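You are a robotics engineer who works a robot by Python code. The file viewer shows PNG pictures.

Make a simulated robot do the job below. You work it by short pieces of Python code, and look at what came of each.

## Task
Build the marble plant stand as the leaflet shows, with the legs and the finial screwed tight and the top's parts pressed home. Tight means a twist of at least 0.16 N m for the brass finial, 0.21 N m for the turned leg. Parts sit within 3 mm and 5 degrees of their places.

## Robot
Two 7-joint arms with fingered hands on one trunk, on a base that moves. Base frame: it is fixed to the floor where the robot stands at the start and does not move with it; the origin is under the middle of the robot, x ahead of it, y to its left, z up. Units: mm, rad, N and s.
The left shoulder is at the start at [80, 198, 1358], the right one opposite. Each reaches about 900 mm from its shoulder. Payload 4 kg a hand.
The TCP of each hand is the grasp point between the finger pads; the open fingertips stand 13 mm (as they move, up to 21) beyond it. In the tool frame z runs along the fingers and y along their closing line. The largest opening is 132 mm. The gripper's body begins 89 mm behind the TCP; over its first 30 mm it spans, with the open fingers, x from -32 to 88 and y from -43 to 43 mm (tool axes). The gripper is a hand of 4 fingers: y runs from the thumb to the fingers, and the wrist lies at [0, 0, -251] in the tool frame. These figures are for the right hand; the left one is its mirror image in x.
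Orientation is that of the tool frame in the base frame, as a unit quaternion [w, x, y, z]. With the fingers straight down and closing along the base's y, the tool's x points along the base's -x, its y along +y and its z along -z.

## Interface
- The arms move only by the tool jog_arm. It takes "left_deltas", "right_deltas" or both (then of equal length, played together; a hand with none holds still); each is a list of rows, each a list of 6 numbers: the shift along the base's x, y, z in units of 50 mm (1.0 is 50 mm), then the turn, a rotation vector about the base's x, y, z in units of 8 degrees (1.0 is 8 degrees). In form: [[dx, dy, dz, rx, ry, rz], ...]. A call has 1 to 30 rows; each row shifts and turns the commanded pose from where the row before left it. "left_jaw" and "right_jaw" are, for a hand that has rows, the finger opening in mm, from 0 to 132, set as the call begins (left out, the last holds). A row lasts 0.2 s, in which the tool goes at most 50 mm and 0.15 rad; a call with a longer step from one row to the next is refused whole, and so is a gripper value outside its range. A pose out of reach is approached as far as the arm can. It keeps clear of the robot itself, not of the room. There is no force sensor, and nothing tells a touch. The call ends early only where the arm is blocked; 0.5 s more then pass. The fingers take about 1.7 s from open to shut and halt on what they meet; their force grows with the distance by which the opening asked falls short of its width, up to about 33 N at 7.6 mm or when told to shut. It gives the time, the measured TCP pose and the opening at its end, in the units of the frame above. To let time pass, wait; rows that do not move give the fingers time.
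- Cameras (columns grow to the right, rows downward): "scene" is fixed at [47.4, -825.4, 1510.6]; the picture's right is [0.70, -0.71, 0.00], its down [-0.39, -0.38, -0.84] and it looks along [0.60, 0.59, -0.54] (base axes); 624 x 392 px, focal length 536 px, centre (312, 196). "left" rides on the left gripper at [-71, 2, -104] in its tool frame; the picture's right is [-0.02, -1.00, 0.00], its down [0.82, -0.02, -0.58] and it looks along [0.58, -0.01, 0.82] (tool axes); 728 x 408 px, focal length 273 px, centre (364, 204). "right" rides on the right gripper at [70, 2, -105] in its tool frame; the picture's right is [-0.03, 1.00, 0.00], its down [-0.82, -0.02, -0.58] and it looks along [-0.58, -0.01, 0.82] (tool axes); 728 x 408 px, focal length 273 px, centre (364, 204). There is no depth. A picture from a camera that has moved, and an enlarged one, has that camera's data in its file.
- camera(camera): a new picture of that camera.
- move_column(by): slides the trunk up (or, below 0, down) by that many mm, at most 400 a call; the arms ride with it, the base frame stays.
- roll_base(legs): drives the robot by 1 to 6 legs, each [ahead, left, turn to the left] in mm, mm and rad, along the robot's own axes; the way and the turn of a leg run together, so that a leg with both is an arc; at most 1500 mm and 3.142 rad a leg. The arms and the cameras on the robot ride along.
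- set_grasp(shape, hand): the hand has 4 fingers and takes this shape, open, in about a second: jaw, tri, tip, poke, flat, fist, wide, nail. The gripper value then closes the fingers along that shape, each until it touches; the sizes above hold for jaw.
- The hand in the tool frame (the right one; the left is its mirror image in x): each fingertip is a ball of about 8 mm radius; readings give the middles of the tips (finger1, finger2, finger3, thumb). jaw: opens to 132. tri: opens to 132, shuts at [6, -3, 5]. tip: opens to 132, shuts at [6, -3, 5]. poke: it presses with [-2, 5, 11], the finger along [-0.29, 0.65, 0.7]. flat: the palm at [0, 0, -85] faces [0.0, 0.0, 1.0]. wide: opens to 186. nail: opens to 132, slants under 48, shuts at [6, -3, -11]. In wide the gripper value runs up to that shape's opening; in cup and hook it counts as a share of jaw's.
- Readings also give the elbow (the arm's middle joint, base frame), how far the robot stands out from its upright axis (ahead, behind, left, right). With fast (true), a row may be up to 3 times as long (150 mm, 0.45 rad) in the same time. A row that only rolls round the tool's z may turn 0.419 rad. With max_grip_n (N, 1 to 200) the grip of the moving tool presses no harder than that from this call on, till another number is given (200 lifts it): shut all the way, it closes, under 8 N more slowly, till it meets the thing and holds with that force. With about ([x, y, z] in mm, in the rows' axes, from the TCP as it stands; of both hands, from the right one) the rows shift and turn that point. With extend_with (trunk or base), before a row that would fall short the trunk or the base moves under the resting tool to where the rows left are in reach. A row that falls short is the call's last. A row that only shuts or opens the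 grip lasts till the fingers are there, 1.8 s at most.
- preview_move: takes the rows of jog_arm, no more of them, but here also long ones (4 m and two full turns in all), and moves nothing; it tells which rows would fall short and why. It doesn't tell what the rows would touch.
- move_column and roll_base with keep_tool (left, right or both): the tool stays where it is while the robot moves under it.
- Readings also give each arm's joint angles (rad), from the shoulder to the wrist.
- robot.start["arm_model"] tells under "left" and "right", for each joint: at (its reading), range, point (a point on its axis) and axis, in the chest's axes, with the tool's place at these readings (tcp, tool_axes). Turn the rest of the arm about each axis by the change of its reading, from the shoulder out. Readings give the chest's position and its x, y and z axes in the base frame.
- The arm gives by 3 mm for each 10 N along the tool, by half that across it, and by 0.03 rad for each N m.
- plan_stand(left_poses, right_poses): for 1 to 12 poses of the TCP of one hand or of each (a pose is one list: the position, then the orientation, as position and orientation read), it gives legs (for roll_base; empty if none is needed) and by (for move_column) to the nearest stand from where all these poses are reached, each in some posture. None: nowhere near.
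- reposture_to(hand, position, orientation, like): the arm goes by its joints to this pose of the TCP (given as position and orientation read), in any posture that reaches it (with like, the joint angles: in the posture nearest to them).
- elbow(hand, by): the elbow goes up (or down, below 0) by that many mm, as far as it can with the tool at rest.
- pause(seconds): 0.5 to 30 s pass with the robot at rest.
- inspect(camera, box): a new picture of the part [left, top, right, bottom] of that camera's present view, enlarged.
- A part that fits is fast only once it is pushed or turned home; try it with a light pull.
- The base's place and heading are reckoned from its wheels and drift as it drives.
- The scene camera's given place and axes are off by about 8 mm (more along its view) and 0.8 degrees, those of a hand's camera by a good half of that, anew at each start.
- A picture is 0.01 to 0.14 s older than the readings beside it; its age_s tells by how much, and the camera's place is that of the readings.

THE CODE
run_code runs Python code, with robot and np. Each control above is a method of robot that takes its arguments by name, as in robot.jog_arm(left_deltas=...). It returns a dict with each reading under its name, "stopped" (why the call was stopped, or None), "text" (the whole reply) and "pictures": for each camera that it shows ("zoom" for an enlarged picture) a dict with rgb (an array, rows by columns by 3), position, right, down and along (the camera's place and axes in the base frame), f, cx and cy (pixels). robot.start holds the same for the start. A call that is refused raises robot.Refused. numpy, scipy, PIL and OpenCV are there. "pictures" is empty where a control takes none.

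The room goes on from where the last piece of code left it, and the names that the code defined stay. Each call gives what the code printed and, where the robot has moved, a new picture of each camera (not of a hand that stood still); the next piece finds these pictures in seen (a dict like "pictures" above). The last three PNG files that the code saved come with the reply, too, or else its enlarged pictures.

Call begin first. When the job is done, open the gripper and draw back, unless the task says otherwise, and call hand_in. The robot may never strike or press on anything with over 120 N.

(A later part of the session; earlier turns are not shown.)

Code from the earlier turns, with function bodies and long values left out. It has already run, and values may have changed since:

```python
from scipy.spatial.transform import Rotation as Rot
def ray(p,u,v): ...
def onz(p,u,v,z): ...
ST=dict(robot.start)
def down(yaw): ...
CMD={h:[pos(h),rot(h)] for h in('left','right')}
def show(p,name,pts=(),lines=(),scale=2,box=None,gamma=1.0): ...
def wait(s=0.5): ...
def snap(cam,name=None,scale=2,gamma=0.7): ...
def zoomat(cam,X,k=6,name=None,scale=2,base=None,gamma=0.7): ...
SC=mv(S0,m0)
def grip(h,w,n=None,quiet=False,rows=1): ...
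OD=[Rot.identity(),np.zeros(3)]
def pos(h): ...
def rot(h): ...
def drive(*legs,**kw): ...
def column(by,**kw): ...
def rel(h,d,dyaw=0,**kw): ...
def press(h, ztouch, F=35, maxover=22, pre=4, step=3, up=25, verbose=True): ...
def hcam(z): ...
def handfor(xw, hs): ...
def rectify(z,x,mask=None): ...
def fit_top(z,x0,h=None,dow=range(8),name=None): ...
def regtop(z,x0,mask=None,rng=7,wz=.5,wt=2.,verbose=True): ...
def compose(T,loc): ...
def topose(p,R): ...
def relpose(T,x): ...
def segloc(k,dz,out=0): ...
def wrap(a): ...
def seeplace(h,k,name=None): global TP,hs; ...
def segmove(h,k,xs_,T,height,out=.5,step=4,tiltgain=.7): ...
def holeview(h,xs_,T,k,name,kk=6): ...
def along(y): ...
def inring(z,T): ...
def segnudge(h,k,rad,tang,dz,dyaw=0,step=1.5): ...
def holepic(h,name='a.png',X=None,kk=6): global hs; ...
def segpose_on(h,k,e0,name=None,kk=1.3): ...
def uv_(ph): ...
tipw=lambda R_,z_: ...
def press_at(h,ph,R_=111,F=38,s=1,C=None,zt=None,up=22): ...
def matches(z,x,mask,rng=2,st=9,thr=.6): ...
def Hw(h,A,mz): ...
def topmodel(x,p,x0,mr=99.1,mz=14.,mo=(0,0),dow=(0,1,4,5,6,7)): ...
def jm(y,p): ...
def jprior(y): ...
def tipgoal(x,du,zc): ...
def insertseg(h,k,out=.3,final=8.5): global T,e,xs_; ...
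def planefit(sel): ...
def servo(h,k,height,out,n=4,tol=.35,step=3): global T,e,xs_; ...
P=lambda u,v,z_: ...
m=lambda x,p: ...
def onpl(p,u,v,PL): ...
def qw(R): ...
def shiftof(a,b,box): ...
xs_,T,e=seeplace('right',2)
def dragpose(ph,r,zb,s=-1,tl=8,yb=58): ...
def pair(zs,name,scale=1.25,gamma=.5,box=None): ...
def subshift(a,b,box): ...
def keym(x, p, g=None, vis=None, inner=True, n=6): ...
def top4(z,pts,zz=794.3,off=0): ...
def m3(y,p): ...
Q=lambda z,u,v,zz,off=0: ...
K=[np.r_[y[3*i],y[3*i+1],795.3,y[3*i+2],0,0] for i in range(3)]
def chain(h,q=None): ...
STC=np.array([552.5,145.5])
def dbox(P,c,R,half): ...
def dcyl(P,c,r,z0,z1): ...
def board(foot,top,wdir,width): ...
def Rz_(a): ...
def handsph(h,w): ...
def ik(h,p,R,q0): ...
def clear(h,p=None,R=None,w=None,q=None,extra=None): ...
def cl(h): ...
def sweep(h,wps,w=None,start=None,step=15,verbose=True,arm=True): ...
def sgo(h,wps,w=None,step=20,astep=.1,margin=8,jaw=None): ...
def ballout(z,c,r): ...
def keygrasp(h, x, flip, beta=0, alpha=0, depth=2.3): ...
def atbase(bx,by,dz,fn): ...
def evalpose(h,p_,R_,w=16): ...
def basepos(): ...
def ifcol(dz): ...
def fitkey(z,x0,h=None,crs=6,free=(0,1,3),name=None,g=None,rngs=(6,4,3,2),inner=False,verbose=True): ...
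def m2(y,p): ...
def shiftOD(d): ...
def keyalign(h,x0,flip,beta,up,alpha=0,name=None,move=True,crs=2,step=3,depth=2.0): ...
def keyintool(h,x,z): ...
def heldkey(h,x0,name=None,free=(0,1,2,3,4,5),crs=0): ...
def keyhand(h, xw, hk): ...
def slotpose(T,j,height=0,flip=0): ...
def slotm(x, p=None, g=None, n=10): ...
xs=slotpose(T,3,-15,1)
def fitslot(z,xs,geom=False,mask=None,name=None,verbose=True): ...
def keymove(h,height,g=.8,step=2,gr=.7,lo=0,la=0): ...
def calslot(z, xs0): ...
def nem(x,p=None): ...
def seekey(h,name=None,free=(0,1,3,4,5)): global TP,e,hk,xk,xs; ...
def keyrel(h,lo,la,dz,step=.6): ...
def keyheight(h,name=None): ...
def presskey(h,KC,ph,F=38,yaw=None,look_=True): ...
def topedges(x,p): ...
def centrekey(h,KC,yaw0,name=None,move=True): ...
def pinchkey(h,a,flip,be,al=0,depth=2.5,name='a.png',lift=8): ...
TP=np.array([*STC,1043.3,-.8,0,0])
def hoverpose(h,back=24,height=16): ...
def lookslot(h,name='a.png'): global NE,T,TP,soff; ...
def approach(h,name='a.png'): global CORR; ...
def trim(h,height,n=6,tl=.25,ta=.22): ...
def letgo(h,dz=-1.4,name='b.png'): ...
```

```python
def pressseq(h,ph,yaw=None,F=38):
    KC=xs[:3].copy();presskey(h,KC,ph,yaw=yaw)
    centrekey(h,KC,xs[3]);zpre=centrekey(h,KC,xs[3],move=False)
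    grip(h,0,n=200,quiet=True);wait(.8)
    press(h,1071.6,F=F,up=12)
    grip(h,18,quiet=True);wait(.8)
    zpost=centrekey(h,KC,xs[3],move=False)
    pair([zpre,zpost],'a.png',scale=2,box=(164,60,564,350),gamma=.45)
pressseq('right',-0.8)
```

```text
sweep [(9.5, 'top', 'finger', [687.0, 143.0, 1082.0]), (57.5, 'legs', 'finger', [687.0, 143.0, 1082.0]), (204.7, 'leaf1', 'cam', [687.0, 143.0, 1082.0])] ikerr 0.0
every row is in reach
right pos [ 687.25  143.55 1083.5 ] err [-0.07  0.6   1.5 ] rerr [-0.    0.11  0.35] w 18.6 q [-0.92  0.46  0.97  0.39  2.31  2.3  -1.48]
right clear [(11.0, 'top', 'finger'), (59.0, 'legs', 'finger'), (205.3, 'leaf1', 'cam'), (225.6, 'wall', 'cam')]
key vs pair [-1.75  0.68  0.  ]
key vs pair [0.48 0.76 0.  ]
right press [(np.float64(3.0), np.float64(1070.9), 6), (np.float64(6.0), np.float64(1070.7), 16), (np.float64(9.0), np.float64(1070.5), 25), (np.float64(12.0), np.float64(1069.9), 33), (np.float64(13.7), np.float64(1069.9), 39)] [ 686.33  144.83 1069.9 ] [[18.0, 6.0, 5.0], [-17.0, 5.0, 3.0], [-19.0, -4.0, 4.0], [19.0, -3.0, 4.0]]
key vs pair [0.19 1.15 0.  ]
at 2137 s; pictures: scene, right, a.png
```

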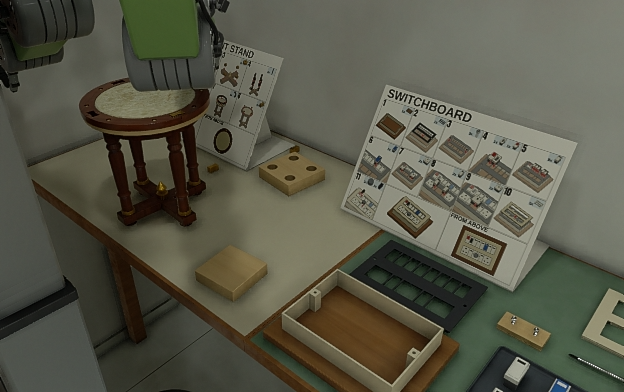

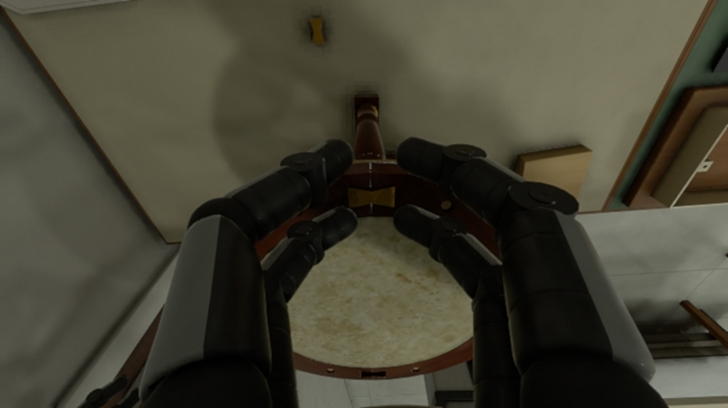

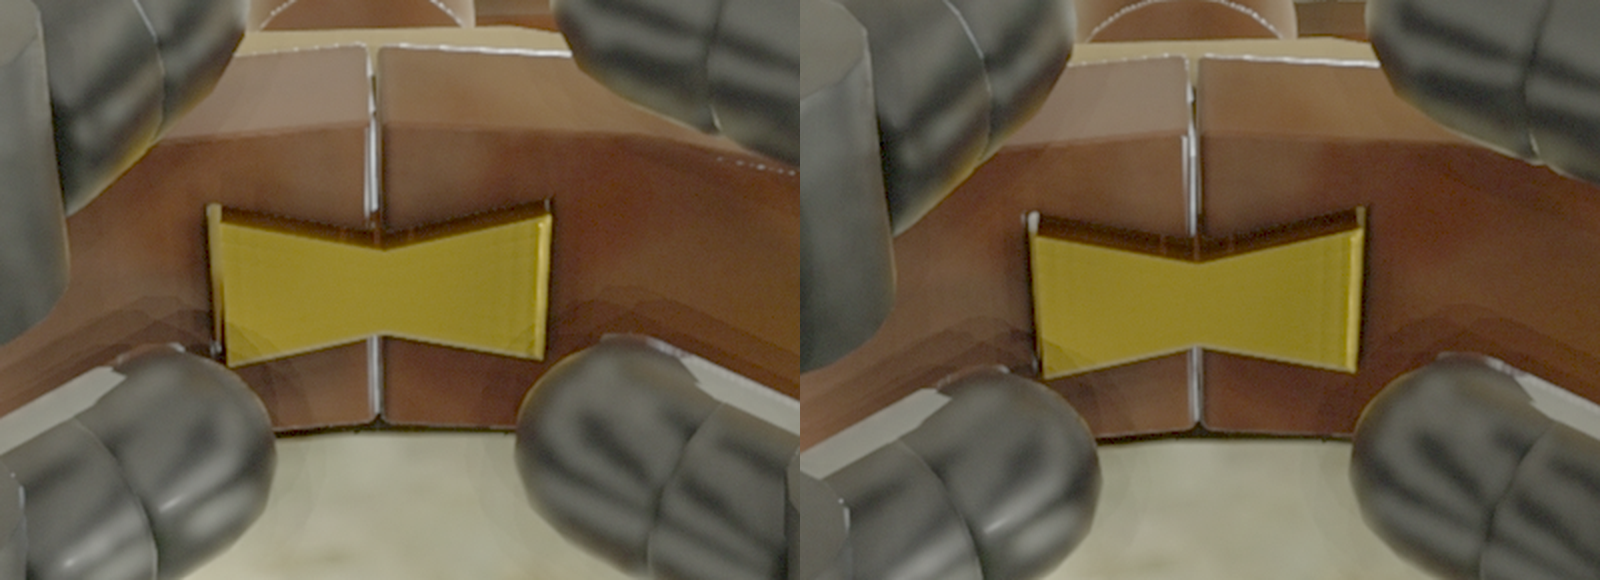

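```python
shiftOD(np.r_[TP[:2]-STC,0]);TP[:2]=STC
def top2(r): return r[0],r[1],r[2]
for h,fl,opts in[('right',0,[(275,100,-150),(275,40,-200),(275,150,-130)]),('left',1,[(275,-300,-170),(275,-340,-220),(275,-380,-260)])]:
    for be,al in[(12,-8),(8,-8),(12,-12)]:
        p_,R_=keygrasp(h,K[3],fl,be,al,3.6)
        for bx,by,dz in opts: print(h,be,al,bx,by,dz,*atbase(bx,by,dz,lambda:evalpose(h,p_,R_,16)))
```

```text
right 12 -8 275 100 -150 0.0 [(8.0, 'leaf1', 'wrist'), (9.5, 'wall', 'finger'), (10.4, 'top', 'elbow')] [-0.32  0.99  0.    0.42  2.82  1.38  1.5 ]
right 12 -8 275 40 -200 0.2 [(8.0, 'leaf1', 'wrist'), (9.5, 'wall', 'finger'), (12.5, 'top', 'elbow')] [-0.41  1.16 -0.09  0.37  2.78  1.41  1.59]
right 12 -8 275 150 -130 0.0 [(3.6, 'top', 'elbow'), (8.0, 'leaf1', 'wrist'), (9.5, 'wall', 'finger')] [-0.24  0.87  0.08  0.47  2.84  1.39  1.41]
right 8 -8 275 100 -150 8.3 [(6.6, 'leaf1', 'wrist'), (8.1, 'wall', 'finger'), (22.5, 'block', 'finger')] [-0.31  1.19 -0.21  0.35  2.86  1.34  1.49]
right 8 -8 275 40 -200 11.1 [(6.6, 'leaf1', 'wrist'), (8.1, 'wall', 'finger'), (22.5, 'block', 'finger')] [-0.4   1.28 -0.21  0.33  2.82  1.41  1.56]
right 8 -8 275 150 -130 5.1 [(6.6, 'leaf1', 'wrist'), (8.1, 'wall', 'finger'), (22.5, 'block', 'finger')] [-0.23  1.11 -0.21  0.43  2.86  1.37  1.4 ]
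right 12 -12 275 100 -150 2.1 [(-12.3, 'top', 'elbow'), (9.5, 'wall', 'finger'), (16.8, 'leaf1', 'cam')] [-0.3   1.   -0.18  0.68  2.86  1.45  1.44]
right 12 -12 275 40 -200 0.0 [(3.0, 'top', 'elbow'), (9.5, 'wall', 'finger'), (16.8, 'leaf1', 'cam')] [-0.39  1.03  0.04  0.43  2.84  1.46  1.54]
right 12 -12 275 150 -130 5.5 [(-20.2, 'top', 'elbow'), (9.5, 'wall', 'finger'), (16.8, 'leaf1', 'cam')] [-0.22  0.93 -0.2   0.78  2.86  1.48  1.35]
left 12 -8 275 -300 -170 0.0 [(-13.2, 'top', 'elbow'), (8.0, 'leaf1', 'wrist'), (9.5, 'wall', 'finger')] [0.33 0.92 0.09 0.48 2.65 1.48 0.81]
left 12 -8 275 -340 -220 0.0 [(-20.9, 'top', 'elbow'), (8.0, 'leaf1', 'wrist'), (9.5, 'wall', 'finger')] [0.39 0.98 0.12 0.48 2.62 1.6  0.69]
left 12 -8 275 -380 -260 0.0 [(-5.1, 'top', 'elbow'), (8.0, 'leaf1', 'wrist'), (9.5, 'wall', 'finger')] [0.45 1.14 0.04 0.42 2.63 1.61 0.63]
left 8 -8 275 -300 -170 3.4 [(6.6, 'leaf1', 'wrist'), (8.1, 'wall', 'finger'), (22.5, 'block', 'finger')] [ 0.32  1.22 -0.2   0.33  2.65  1.38  0.88]
left 8 -8 275 -340 -220 2.0 [(6.6, 'leaf1', 'wrist'), (8.1, 'wall', 'finger'), (16.0, 'top', 'elbow')] [ 0.38  1.29 -0.19  0.33  2.63  1.48  0.77]
left 8 -8 275 -380 -260 7.1 [(6.6, 'leaf1', 'wrist'), (8.1, 'wall', 'finger'), (14.1, 'top', 'elbow')] [ 0.44  1.37 -0.21  0.33  2.62  1.54  0.68]
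left 12 -12 275 -300 -170 0.0 [(-18.3, 'top', 'elbow'), (9.5, 'wall', 'finger'), (16.8, 'leaf1', 'cam')] [0.3  0.87 0.13 0.52 2.57 1.49 0.84]
left 12 -12 275 -340 -220 0.0 [(-16.6, 'top', 'elbow'), (9.5, 'wall', 'finger'), (16.8, 'leaf1', 'cam')] [0.36 0.92 0.17 0.53 2.54 1.6  0.72]
left 12 -12 275 -380 -260 0.0 [(1.5, 'top', 'elbow'), (9.5, 'wall', 'finger'), (16.8, 'leaf1', 'cam')] [0.42 1.04 0.13 0.48 2.55 1.64 0.64]
at 2137 s; pictures: none, as the robot has not moved
```

```python
sgo('right',[(CMD['right'][0]+[0,0,14],CMD['right'][1]),((690,-30,1096),down(179)),((640,-130,1040),down(179)),((600,-135,950),down(179))],step=20,margin=8,jaw=18);wait(.6)
grip('right',60,n=30,quiet=True);wait(1)
pB=snap('right');show(pB,'a.png',gamma=.45,scale=2);print(basepos())
pL=snap('left');show(pL,'b.png',gamma=.45,scale=2)
```

```text
sweep [(24.7, 'top', 'finger', [687.0, 71.0, 1097.0]), (73.3, 'legs', 'finger', [686.0, 114.0, 1098.0]), (127.1, 'mblock', 'finger', [600.0, -135.0, 950.0])] ikerr 0.0
every row is in reach
right pos [ 600.15 -131.56  950.1 ] err [0.15 3.44 0.1 ] rerr [-0.11  0.   -0.13] w 18.6 q [-0.58 -0.8   1.29  1.3   2.33  2.25 -1.78]
right clear [(87.9, 'legs', 'finger'), (91.2, 'top', 'finger'), (127.3, 'mblock', 'finger'), (167.9, 'swbox', 'finger')]
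(array([270.16, -97.8 ,   0.  ]), np.float64(0.06848482525385484))
at 2145 s; pictures: scene, right, a.png, b.png
```

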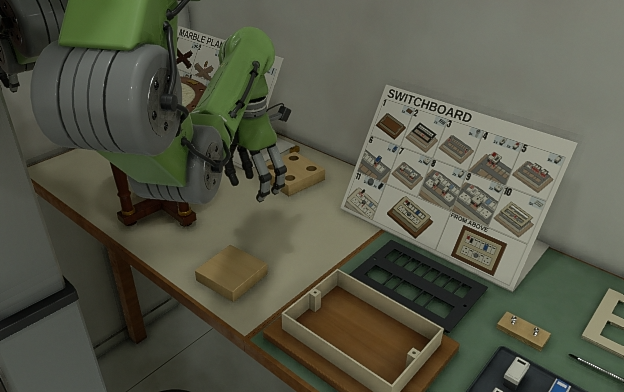

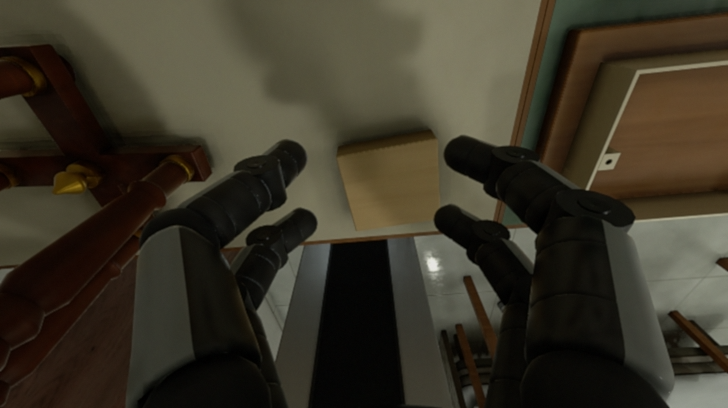

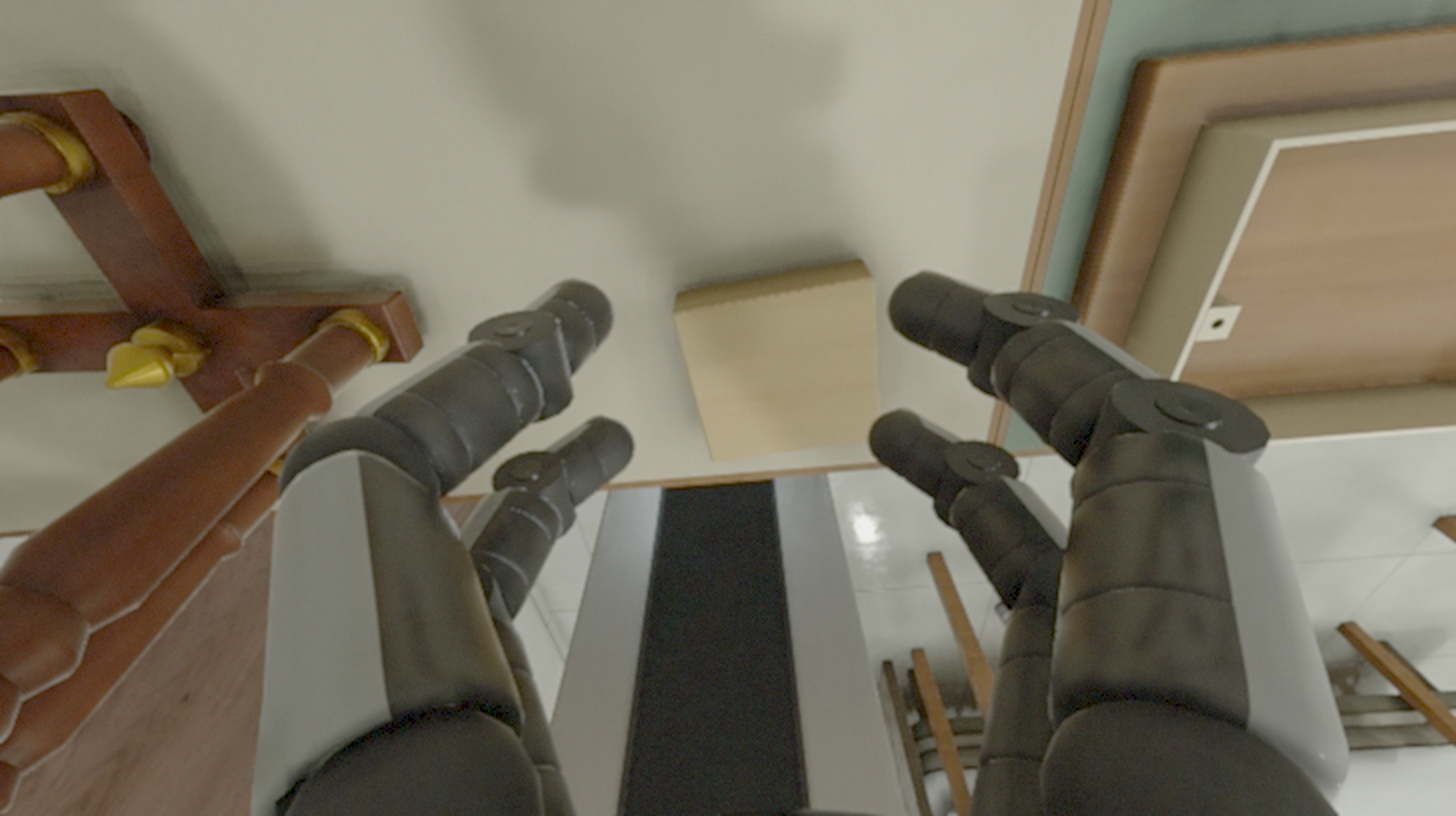

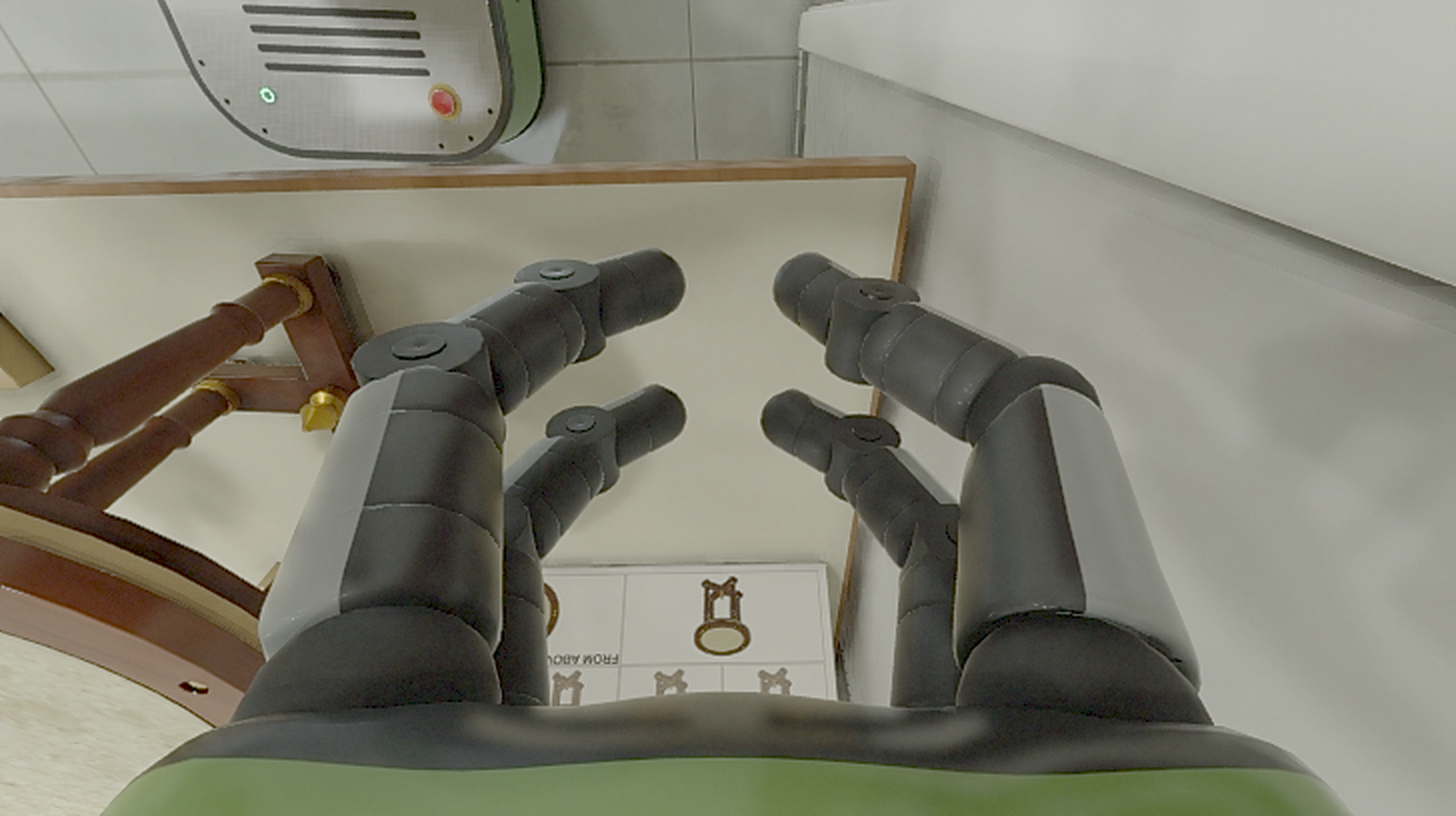

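```python
ps=snap('scene');show(ps,'a.png',box=(0,100,200,392),scale=3,gamma=.6)
def azl(p,u,v): o,d=ray(p,u,v);return o[:2],d[:2]/np.linalg.norm(d[:2])
def inter(a,b): t=np.linalg.solve(np.c_[a[1],-b[1]],b[0]-a[0]);return a[0]+t[0]*a[1]
R1=azl(pB,828/2,477/2);R2=azl(pB,897/2,812/2);L1=azl(pB,608/2,492/2);print(R1,R2,L1)
for uv in[(30,175),(62,275)]: print(uv,inter(R2,azl(SC,*uv)))
for u_,v_ in[(330,160),(455,162),(500,130),(540,60),(200,85),(160,5)]: print(onz(pL,u_/2,v_/2,280).round(0),onz(pL,u_/2,v_/2,200).round(0))
print('edge',onz(pB,360,241,780),onz(pB,20,266,780))
```

```text
(array([ 671.78, -129.66]), array([-0.98, -0.22])) (array([ 671.78, -129.66]), array([-0.98, -0.21])) (array([ 671.78, -129.66]), array([-0.94,  0.34]))
(30, 175) [ 200.74 -231.1 ]
(62, 275) [ 200.21 -231.21]
[ 494. -151.  280.] [ 511. -205.  200.]
[491.  35. 280.] [508.  -2. 200.]
[445. 112. 280.] [458.  82. 200.]
[357. 184. 280.] [362. 161. 200.]
[ 402. -295.  280.] [ 410. -362.  200.]
[ 312. -299.  280.] [ 313. -367.  200.]
edge [ 416.19 -113.86  780.  ] [392.05 383.77 780.  ]
at 2145 s; pictures: a.png
```

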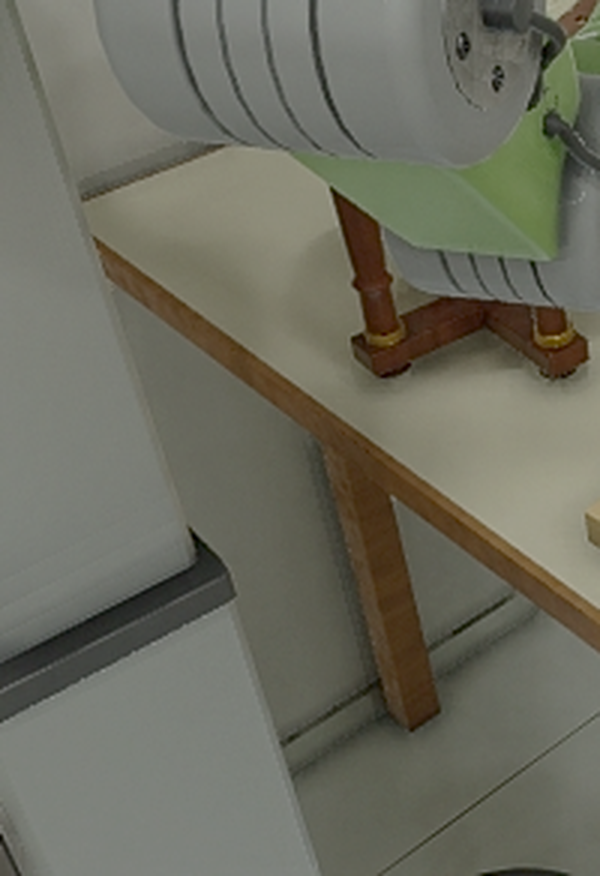

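```python
def atbase2(bx,by,hd,dz,fn):
    old=ST['chest position'],ST['chest axes'];ST['chest position']=OD[0].inv().apply(np.array([bx+3,by,1433+dz])-OD[1]);ST['chest axes']=(OD[0].inv()*Rot.from_euler('z',hd,degrees=True)).as_matrix().T
    try: return fn()
    finally: ST['chest position'],ST['chest axes']=old
def evalpose(h,p_,R_,w=16):
    Rc=OD[0].as_matrix()@np.array(ST['chest axes']).T;c=OD[0].apply(ST['chest position'])+OD[1];best=None
    W=Rc.T@(p_+R_.apply([0,0,-251])-c)-[80,-198 if h=='right' else 198,0];j1=np.arctan2(W[1],W[0])*(-1 if h=='right' else 1)
    for j7 in(-1.5,1.5):
        q,er=ik(h,p_,R_,np.array([j1,.3,.6,.6,2.4,1.9,j7]));q,er=ik(h,p_,R_,q)
        if best is None or er<best[1]-.2: best=(q,er)
    o=clear(h,p_,R_,w,best[0]);return round(float(best[1]),1),sorted([(v[0],k_,v[1]) for k_,v in o.items()])[:4],best[0].round(2)
for be,al in[(12,-10),(16,-10),(12,-12)]:
    p_,R_=keygrasp('right',K[3],0,be,al,3.8)
    for bx,by,hd,dz in[(305,-60,32,-100),(305,-60,32,-150),(305,-60,32,-200)]: print(be,al,bx,by,hd,dz,*atbase2(bx,by,hd,dz,lambda:evalpose('right',p_,R_,16)))
```

```text
12 -10 305 -60 32 -100 0.0 [(9.5, 'wall', 'finger'), (13.7, 'leaf1', 'cam'), (19.7, 'block', 'finger'), (33.3, 'top', 'elbow')] [0.02 0.43 0.33 0.78 2.74 1.52 1.68]
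12 -10 305 -60 32 -150 0.0 [(9.5, 'wall', 'finger'), (13.7, 'leaf1', 'cam'), (19.7, 'block', 'finger'), (30.1, 'top', 'elbow')] [0.02 0.39 0.42 0.9  2.65 1.72 1.61]
12 -10 305 -60 32 -200 0.0 [(9.5, 'wall', 'finger'), (13.7, 'leaf1', 'cam'), (19.7, 'block', 'finger'), (31.2, 'top', 'elbow')] [0.02 0.38 0.48 0.98 2.56 1.91 1.52]
16 -10 305 -60 32 -100 0.0 [(10.1, 'wall', 'finger'), (11.2, 'leaf1', 'cam'), (17.3, 'block', 'finger'), (29.4, 'top', 'elbow')] [-0.    0.36  0.36  0.86  2.71  1.48  1.73]
16 -10 305 -60 32 -150 0.0 [(10.1, 'wall', 'finger'), (11.2, 'leaf1', 'cam'), (17.3, 'block', 'finger'), (28.6, 'top', 'elbow')] [-0.    0.32  0.44  0.97  2.63  1.68  1.65]
16 -10 305 -60 32 -200 0.0 [(10.1, 'wall', 'finger'), (11.2, 'leaf1', 'cam'), (17.3, 'block', 'finger'), (31.5, 'top', 'elbow')] [-0.    0.32  0.49  1.05  2.54  1.87  1.57]
12 -12 305 -60 32 -100 0.0 [(9.5, 'wall', 'finger'), (16.8, 'leaf1', 'cam'), (19.6, 'block', 'finger'), (36.0, 'top', 'elbow')] [0.03 0.4  0.35 0.8  2.78 1.51 1.67]
12 -12 305 -60 32 -150 0.0 [(9.5, 'wall', 'finger'), (16.8, 'leaf1', 'cam'), (19.6, 'block', 'finger'), (33.6, 'top', 'elbow')] [0.03 0.36 0.44 0.91 2.69 1.7  1.6 ]
12 -12 305 -60 32 -200 0.0 [(9.5, 'wall', 'finger'), (16.8, 'leaf1', 'cam'), (19.6, 'block', 'finger'), (35.0, 'top', 'elbow')] [0.03 0.36 0.49 0.99 2.6  1.89 1.53]
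at 2145 s; pictures: none, as the robot has not moved
```

```python
sgo('right',[((640,-250,1010),down(150)),((670,-400,1050),down(60)),((675,-430,1055),down(-32))],step=25,astep=.14,margin=30,jaw=16)
sgo('left',[((470,450,1075),down(180)),((620,400,1110),down(180)),((750,215,1112),down(180))],step=25,margin=20)
def swing(leg,n=8):
    b,hd=basepos();best={}
    for t in np.linspace(0,1,n+1):
        Rr=Rot.from_euler('z',np.degrees(leg[2])*t,degrees=True);nb=b+Rot.from_euler('z',hd,degrees=True).apply([leg[0]*t,leg[1]*t,0])
        for h in('left','right'):
            o=atbase2(nb[0],nb[1],hd+np.degrees(leg[2])*t,ST['chest position'][2]-1433,lambda:clear(h,nb+Rr.apply(pos(h)-b),Rr*rot(h),None,np.array(ST[h+'_joint angles'])))
            m_=min((v[0],k_,v[1]) for k_,v in o.items())
            if h not in best or m_<best[h]: best[h]=m_
    print('swing',best);return min(v[0] for v in best.values())
if swing([28,12,.558])>25: drive([28,12,0],[0,0,.558])
print(basepos());cl('left');cl('right')
```

```text
sweep [(95.6, 'legs', 'finger', [604.0, -146.0, 956.0]), (97.2, 'top', 'finger', [604.0, -146.0, 956.0]), (133.3, 'mblock', 'finger', [604.0, -146.0, 956.0])] ikerr 0.0
right hand would fall short: row 11, 12, 13, 14, 15, 16, 17, 18, 19, 20, 21, 22, 23, 24, 25, 26, 27, 28 (row 11: the arm would meet the robot's body; short by 5.0 mm and 0.052 rad; another posture of the arm reaches the last pose; with extend_with the robot looks for a place from which the rows are in reach)
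Traceback (most recent call last):
  File "code329", line 1, in <module>
    sgo('right',[((640,-250,1010),down(150)),((670,-400,1050),down(60)),((675,-430,1055),down(-32))],step=25,astep=.14,margin=30,jaw=16)
    ~~~^^^^^^^^^^^^^^^^^^^^^^^^^^^^^^^^^^^^^^^^^^^^^^^^^^^^^^^^^^^^^^^^^^^^^^^^^^^^^^^^^^^^^^^^^^^^^^^^^^^^^^^^^^^^^^^^^^^^^^^^^^^^^^^^^
  File "code291", line 68, in sgo
    gopath(h,wps,step=step,astep=astep,jaw=jaw);cl(h)
    ~~~~~~^^^^^^^^^^^^^^^^^^^^^^^^^^^^^^^^^^^^^
  File "code146", line 12, in gopath
    if check and not pvpath(h,wps): raise Short()
                                    ^^^^^^^^^^^^^
Short
at 2145 s; pictures: scene
```

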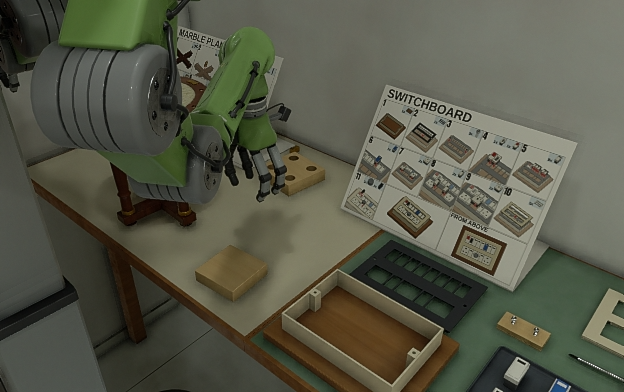

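```python
sgo('right',[((710,-170,990),down(150)),((750,-300,1040),down(60)),((735,-410,1055),down(-32))],step=25,astep=.14,margin=30,jaw=16)
sgo('left',[((470,450,1075),down(180)),((620,400,1110),down(180)),((750,215,1112),down(180))],step=25,margin=20)
def swing(leg,n=8):
    b,hd=basepos();best={}
    for t in np.linspace(0,1,n+1):
        Rr=Rot.from_euler('z',np.degrees(leg[2])*t,degrees=True);nb=b+Rot.from_euler('z',hd,degrees=True).apply([leg[0]*t,leg[1]*t,0])
        for h in('left','right'):
            o=atbase2(nb[0],nb[1],hd+np.degrees(leg[2])*t,ST['chest position'][2]-1433,lambda:clear(h,nb+Rr.apply(pos(h)-b),Rr*rot(h),None,np.array(ST[h+'_joint angles'])))
            m_=min((v[0],k_,v[1]) for k_,v in o.items())
            if h not in best or m_<best[h]: best[h]=m_
    print('swing',best);return min(v[0] for v in best.values())
if swing([28,12,.558])>25: drive([28,12,0],[0,0,.558])
print(basepos());cl('left');cl('right')
```

```text
sweep [(91.4, 'legs', 'finger', [612.0, -139.0, 954.0]), (91.4, 'top', 'finger', [612.0, -139.0, 954.0]), (132.8, 'mblock', 'finger', [612.0, -139.0, 954.0])] ikerr 0.0
every row is in reach
right pos [ 736.04 -407.7  1054.2 ] err [ 1.04  2.3  -0.8 ] rerr [ 0.06  0.22 -0.06] w 15.9 q [ 0.29 -0.33  1.32  1.    2.02  2.66  0.72]
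right clear [(202.1, 'leaf2', 'finger'), (205.1, 'swbox', 'finger'), (259.1, 'wall', 'finger'), (298.8, 'top', 'elbow')]
sweep [(54.9, 'lwall', 'finger', [470.0, 450.0, 1075.0]), (58.0, 'top', 'finger', [709.0, 273.0, 1111.0]), (107.2, 'legs', 'finger', [750.0, 215.0, 1112.0])] ikerr 0.0
every row is in reach
left pos [ 750.96  214.73 1113.8 ] err [ 0.96 -0.27  1.8 ] rerr [ 0.23  0.   -0.22] w 20.0 q [ 0.28 -0.27  1.54  0.8   1.83  2.88 -0.03]
left clear [(67.6, 'top', 'finger'), (108.9, 'legs', 'finger'), (166.3, 'leaf1', 'finger'), (204.0, 'wall', 'wrist')]
swing {'left': (64.1, 'top', 'finger'), 'right': (93.9, 'leaf2', 'finger')}
None [302.5, -100.1, 0.528] [306.2, -95.3, 1429.8] [525.0, 275.0, 373.0, 374.0]
(array([299.43, -89.52,   0.  ]), np.float64(31.180093100857558))
left clear [(77.7, 'lwall', 'finger'), (120.8, 'top', 'finger'), (146.8, 'legs', 'finger'), (312.9, 'cross', 'finger')]
right clear [(91.4, 'leaf2', 'finger'), (119.5, 'wall', 'wrist'), (173.6, 'top', 'elbow'), (205.1, 'legs', 'elbow')]
at 2160 s; pictures: scene, right, left
```

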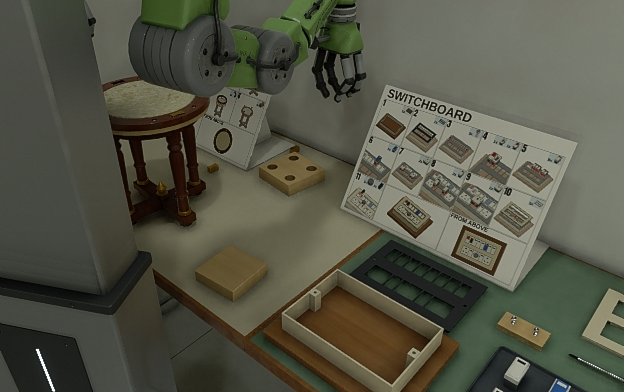

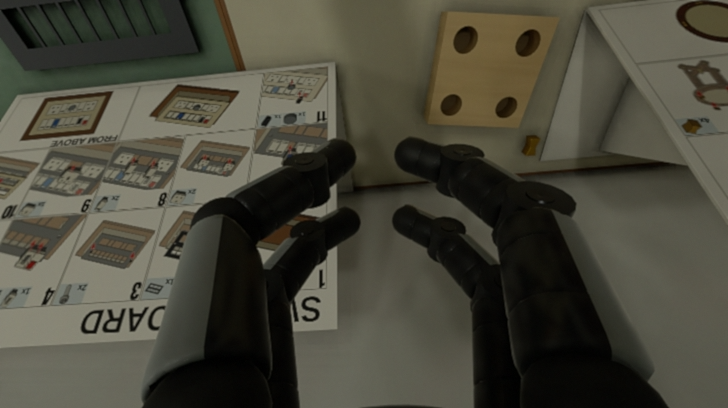

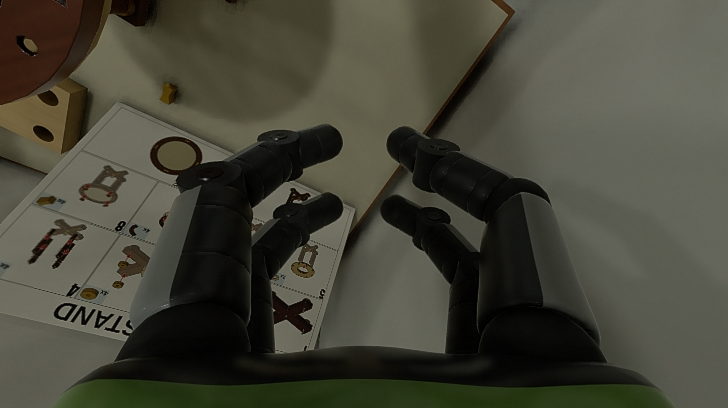

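```python
p_,R_=keygrasp('right',K[3],0,12,-10,3.8)
sgo('right',[((860,-30,1050),R_)],step=20,margin=20)
dz=1350-ST['chest position'][2];ifcol(dz);column(dz);cl('left');cl('right')
sgo('right',[((905,15,900),R_)],step=20,margin=30);wait(.6)
z=zoomat('right',K[3][:3]+[0,0,-5],2.2);a=fitkey(z,K[3],'right',12);print(a-K[3])
z1=zoomat('left',K[0][:3]+[0,0,-5],3.5);b_=fitkey(z1,K[0],'left',14);print(b_-K[0])
show(z1,'b.png',gamma=.6,lines=keym(b_,z1),scale=1.3)
pf=snap('right');d=np.r_[(a-K[3])[:2],0]
show(pf,'a.png',gamma=.6,lines=keym(a,pf)+[np.linspace([797,138.8,780],[946,147,1050],12)[:8]+d,np.linspace([797,138.8,780],[986.9,152.2,780.3],5)+d,np.linspace([1001.2,275.5,780.3],[1021.5,-8.7,780.3],5)+d,np.array([[800.6,94.1,813],[919.3,84.6,813],[911.3,-33.7,813]])+d])
```

```text
sweep [(93.4, 'leaf2', 'finger', [858.0, -98.0, 1056.0]), (127.6, 'wall', 'wrist', [858.0, -98.0, 1056.0]), (141.6, 'top', 'elbow', [860.0, -30.0, 1050.0])] ikerr 0.0
every row is in reach
right pos [ 858.36  -31.57 1050.4 ] err [-1.64 -1.57  0.4 ] rerr [-0.21 -0.04  0.12] w 15.9 q [ 0.15 -0.35  1.06  1.39  2.36  2.33  1.15]
right clear [(117.1, 'leaf2', 'finger'), (136.1, 'wall', 'finger'), (145.4, 'top', 'elbow'), (152.1, 'leaf1', 'finger')]
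left [(65.7, 'top', 'elbow'), (77.5, 'lwall', 'finger'), (103.9, 'legs', 'finger')]
right [(89.3, 'leaf2', 'finger'), (115.4, 'top', 'elbow'), (125.9, 'legs', 'elbow')]
None [305.9, -94.4, 1350.8]
left clear [(64.7, 'top', 'elbow'), (78.0, 'lwall', 'finger'), (103.1, 'legs', 'finger'), (238.5, 'cross', 'finger')]
right clear [(87.9, 'leaf2', 'finger'), (114.5, 'top', 'elbow'), (125.0, 'legs', 'elbow'), (134.2, 'wall', 'finger')]
sweep [(67.1, 'block', 'finger', [905.0, 15.0, 900.0]), (77.1, 'leaf1', 'finger', [905.0, 15.0, 900.0]), (81.8, 'leaf2', 'finger', [879.0, -12.0, 939.0])] ikerr 0.0
every row is in reach
right pos [903.21  15.47 900.  ] err [-1.79  0.47  0.  ] rerr [ 0.07 -0.01 -0.31] w 15.9 q [ 0.09 -0.08  0.77  1.22  2.54  2.01  1.4 ]
right clear [(67.1, 'block', 'finger'), (76.6, 'leaf1', 'finger'), (87.9, 'wall', 'finger'), (91.8, 'top', 'elbow')]
fit [956.78 123.07   1.77] n 72 med 0.27
[-0.82 -2.51  0.    1.9   0.    0.  ]
fit [738.98 201.41  -0.44] n 80 med 0.23
[ 2.36 -0.44  0.   -0.86  0.    0.  ]
at 2166 s; pictures: scene, right, left, b.png, a.png
```

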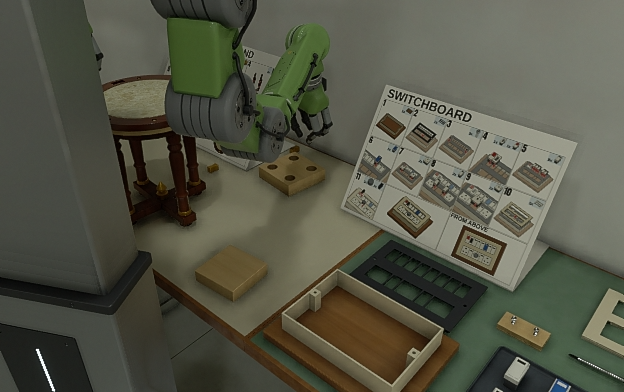

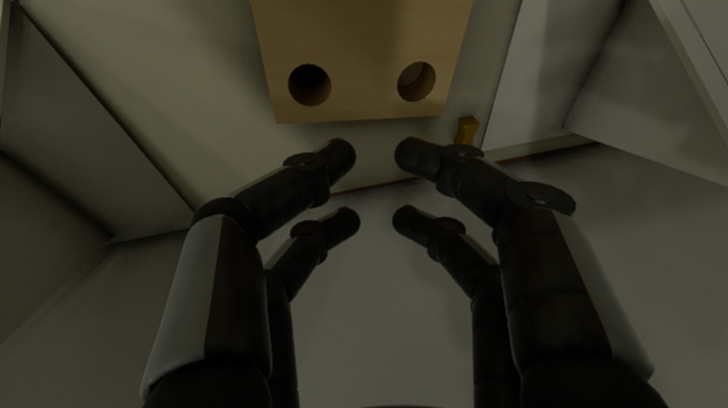

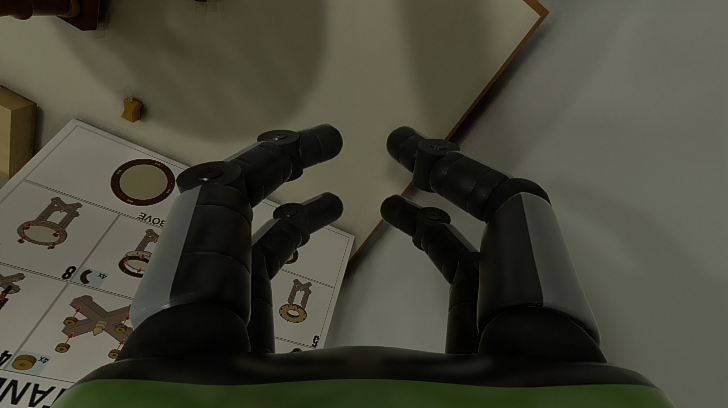

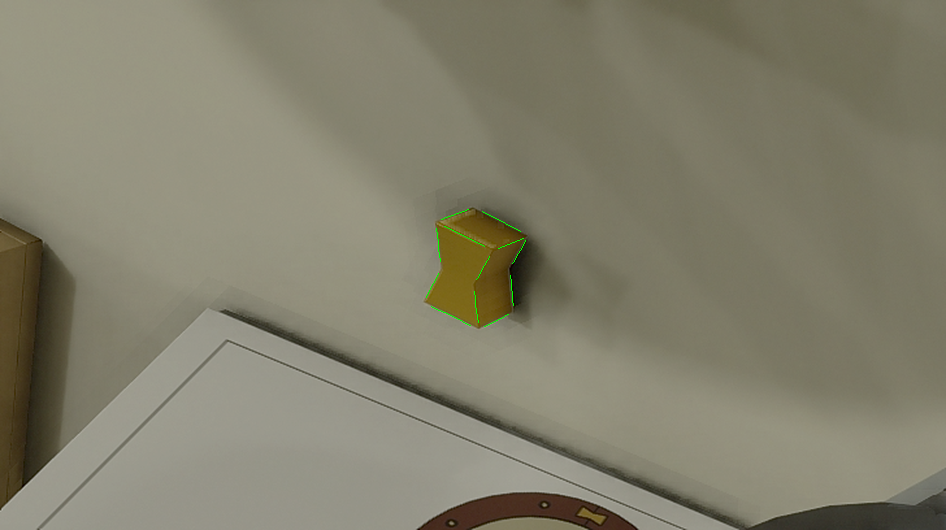

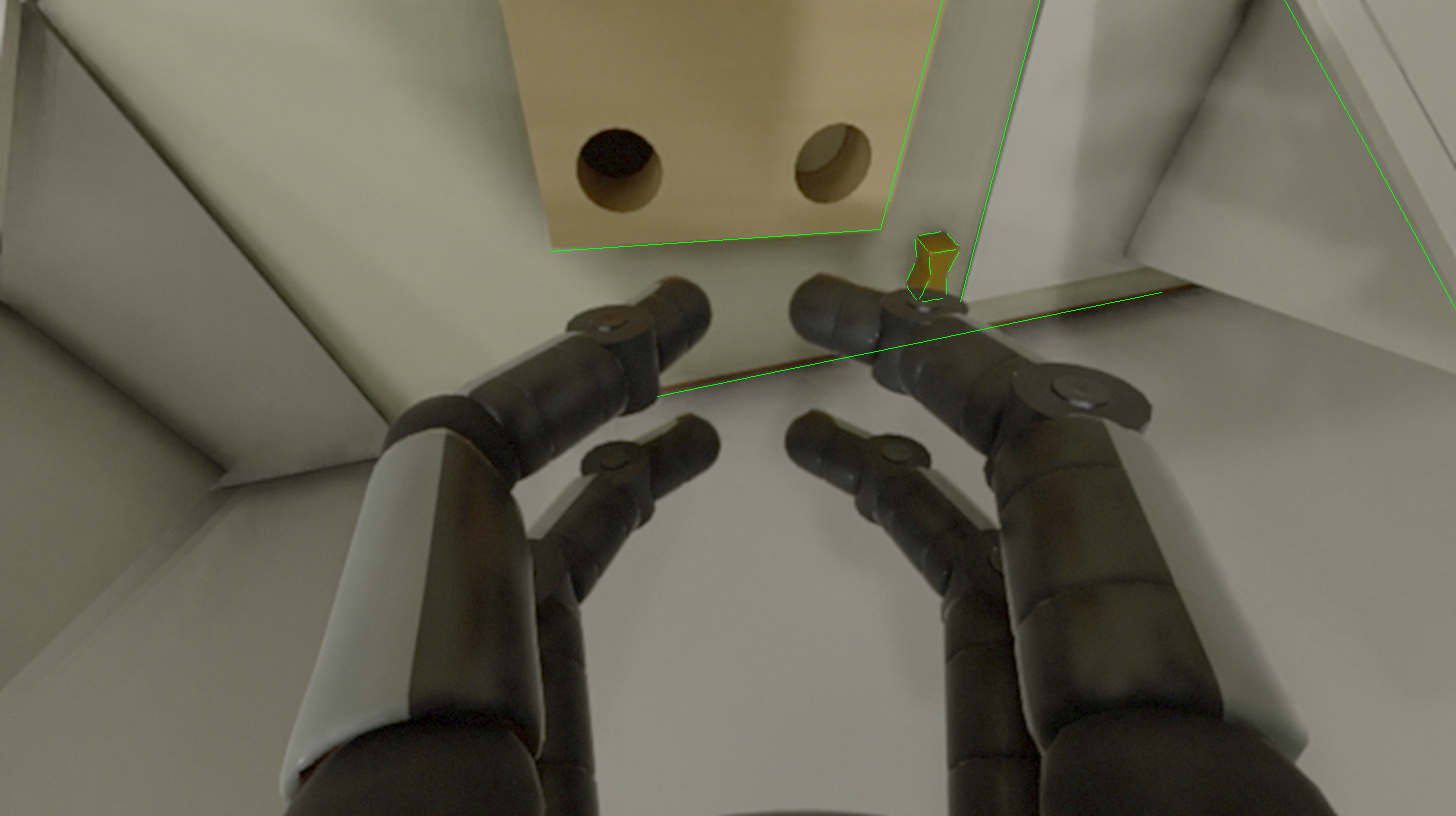

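```python
shiftOD(a-K[3]);K[3][3]=.8
p_,R_=keygrasp('right',K[3],0,12,-10,3.8);ax=R_.apply([0,0,-1])
sgo('right',[(p_+55*ax+[-8,-30,0],R_),(p_+25*ax+[-2,-3,0],R_)],step=12,margin=9);wait(.6)
z=zoomat('right',K[3][:3]+[0,0,-5],3);a=fitkey(z,K[3],'right',4,name='a.png');print(a-K[3])
z=zoomat('scene',[940,125,850],3,None,base=SC);show(z,'b.png',gamma=.6)
```

```text
sweep [(16.2, 'leaf1', 'palm', [967.0, 117.0, 824.0]), (17.4, 'wall', 'finger', [967.0, 117.0, 824.0]), (19.3, 'block', 'finger', [963.0, 106.0, 834.0])] ikerr 0.0
every row is in reach
right pos [967.43 116.82 823.7 ] err [ 0.47 -0.17 -0.41] rerr [0.27 0.03 0.17] w 15.9 q [-0.02  0.46  0.34  0.76  2.74  1.52  1.69]
right clear [(17.0, 'wall', 'finger'), (17.2, 'leaf1', 'palm'), (19.7, 'block', 'finger'), (53.9, 'top', 'elbow')]
fit [959.78 128.14  -0.2 ] n 65 med 0.45
[ 2.19  2.57  0.   -1.    0.    0.  ]
at 2169 s; pictures: scene, right, a.png, b.png
```

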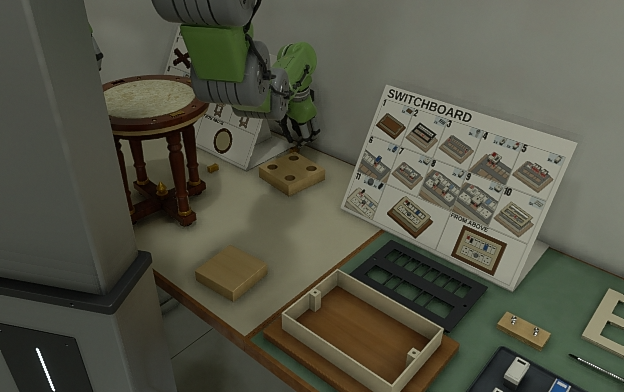

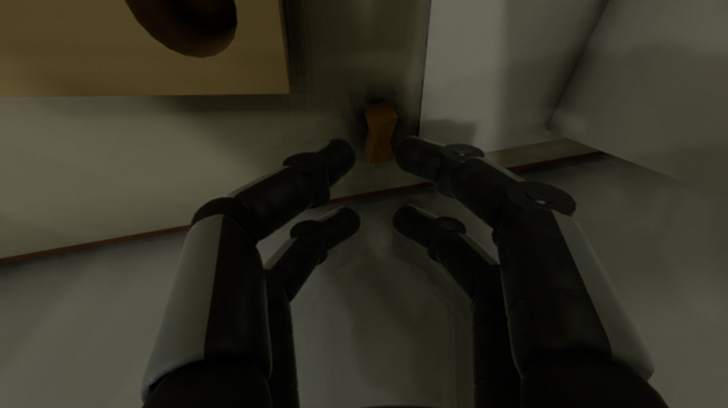

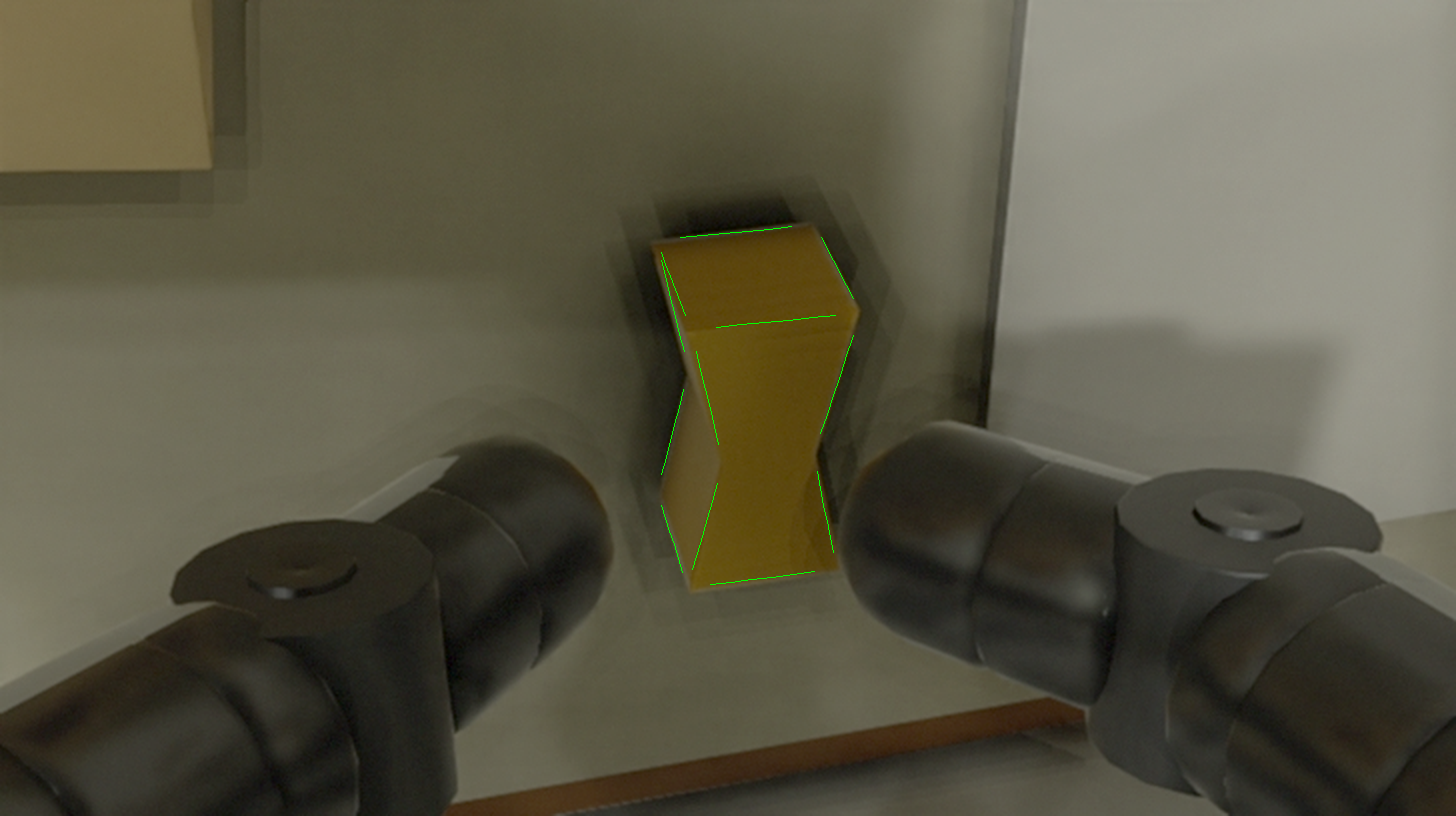

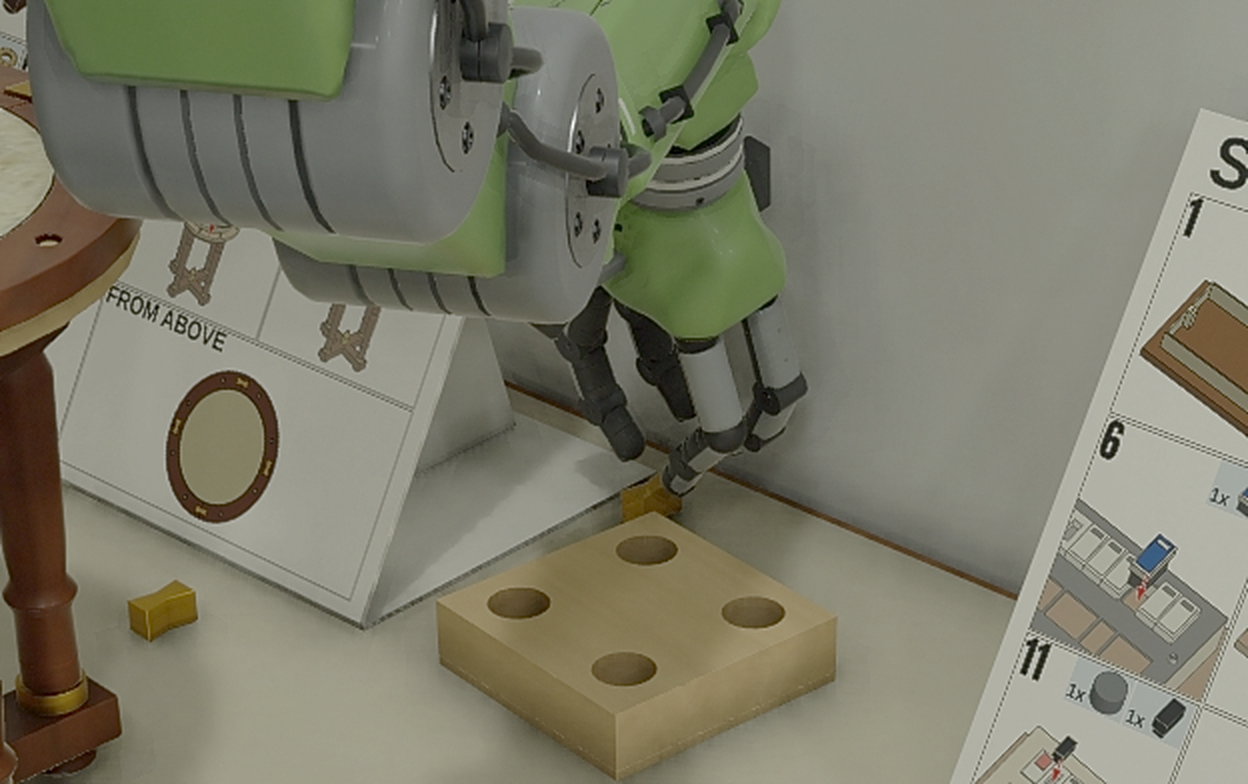

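```python
z=zoomat('right',a[:3]+[0,0,-5],4);a2=fitkey(z,a,'right',0,free=(0,1,2,3),inner=True);a3=fitkey(z,a,'right',0,free=(0,1,2,3));print(a2,a3)
a=a2.copy();a[2]=(a2[2]+a3[2])/2-.7
a=keyalign('right',a,0,12,12,alpha=-10,depth=3.6);cl('right')
z=zoomat('right',a[:3]+[0,0,-5],4);a2=fitkey(z,a,'right',2,free=(0,1,2,3),inner=True,name='a.png');print(a2)
```

```text
fit [958.12 127.42 798.06   1.17] n 102 med 0.18
fit [958.87 127.77 796.69   0.63] n 70 med 0.25
[958.12 127.42 798.06   1.17   0.     0.  ] [958.87 127.77 796.69   0.63   0.     0.  ]
key [958.92 127.78 796.67   0.58] in tool [16.08  4.47 26.73] rot err [-0.2   0.04 -0.5 ]
right clear [(9.5, 'wall', 'finger'), (13.2, 'leaf1', 'cam'), (23.0, 'block', 'finger'), (54.4, 'top', 'elbow')]
fit [956.43 125.7  795.95   1.32] n 82 med 0.25
[956.43 125.7  795.95   1.32   0.     0.  ]
at 2172 s; pictures: scene, right, a.png
```

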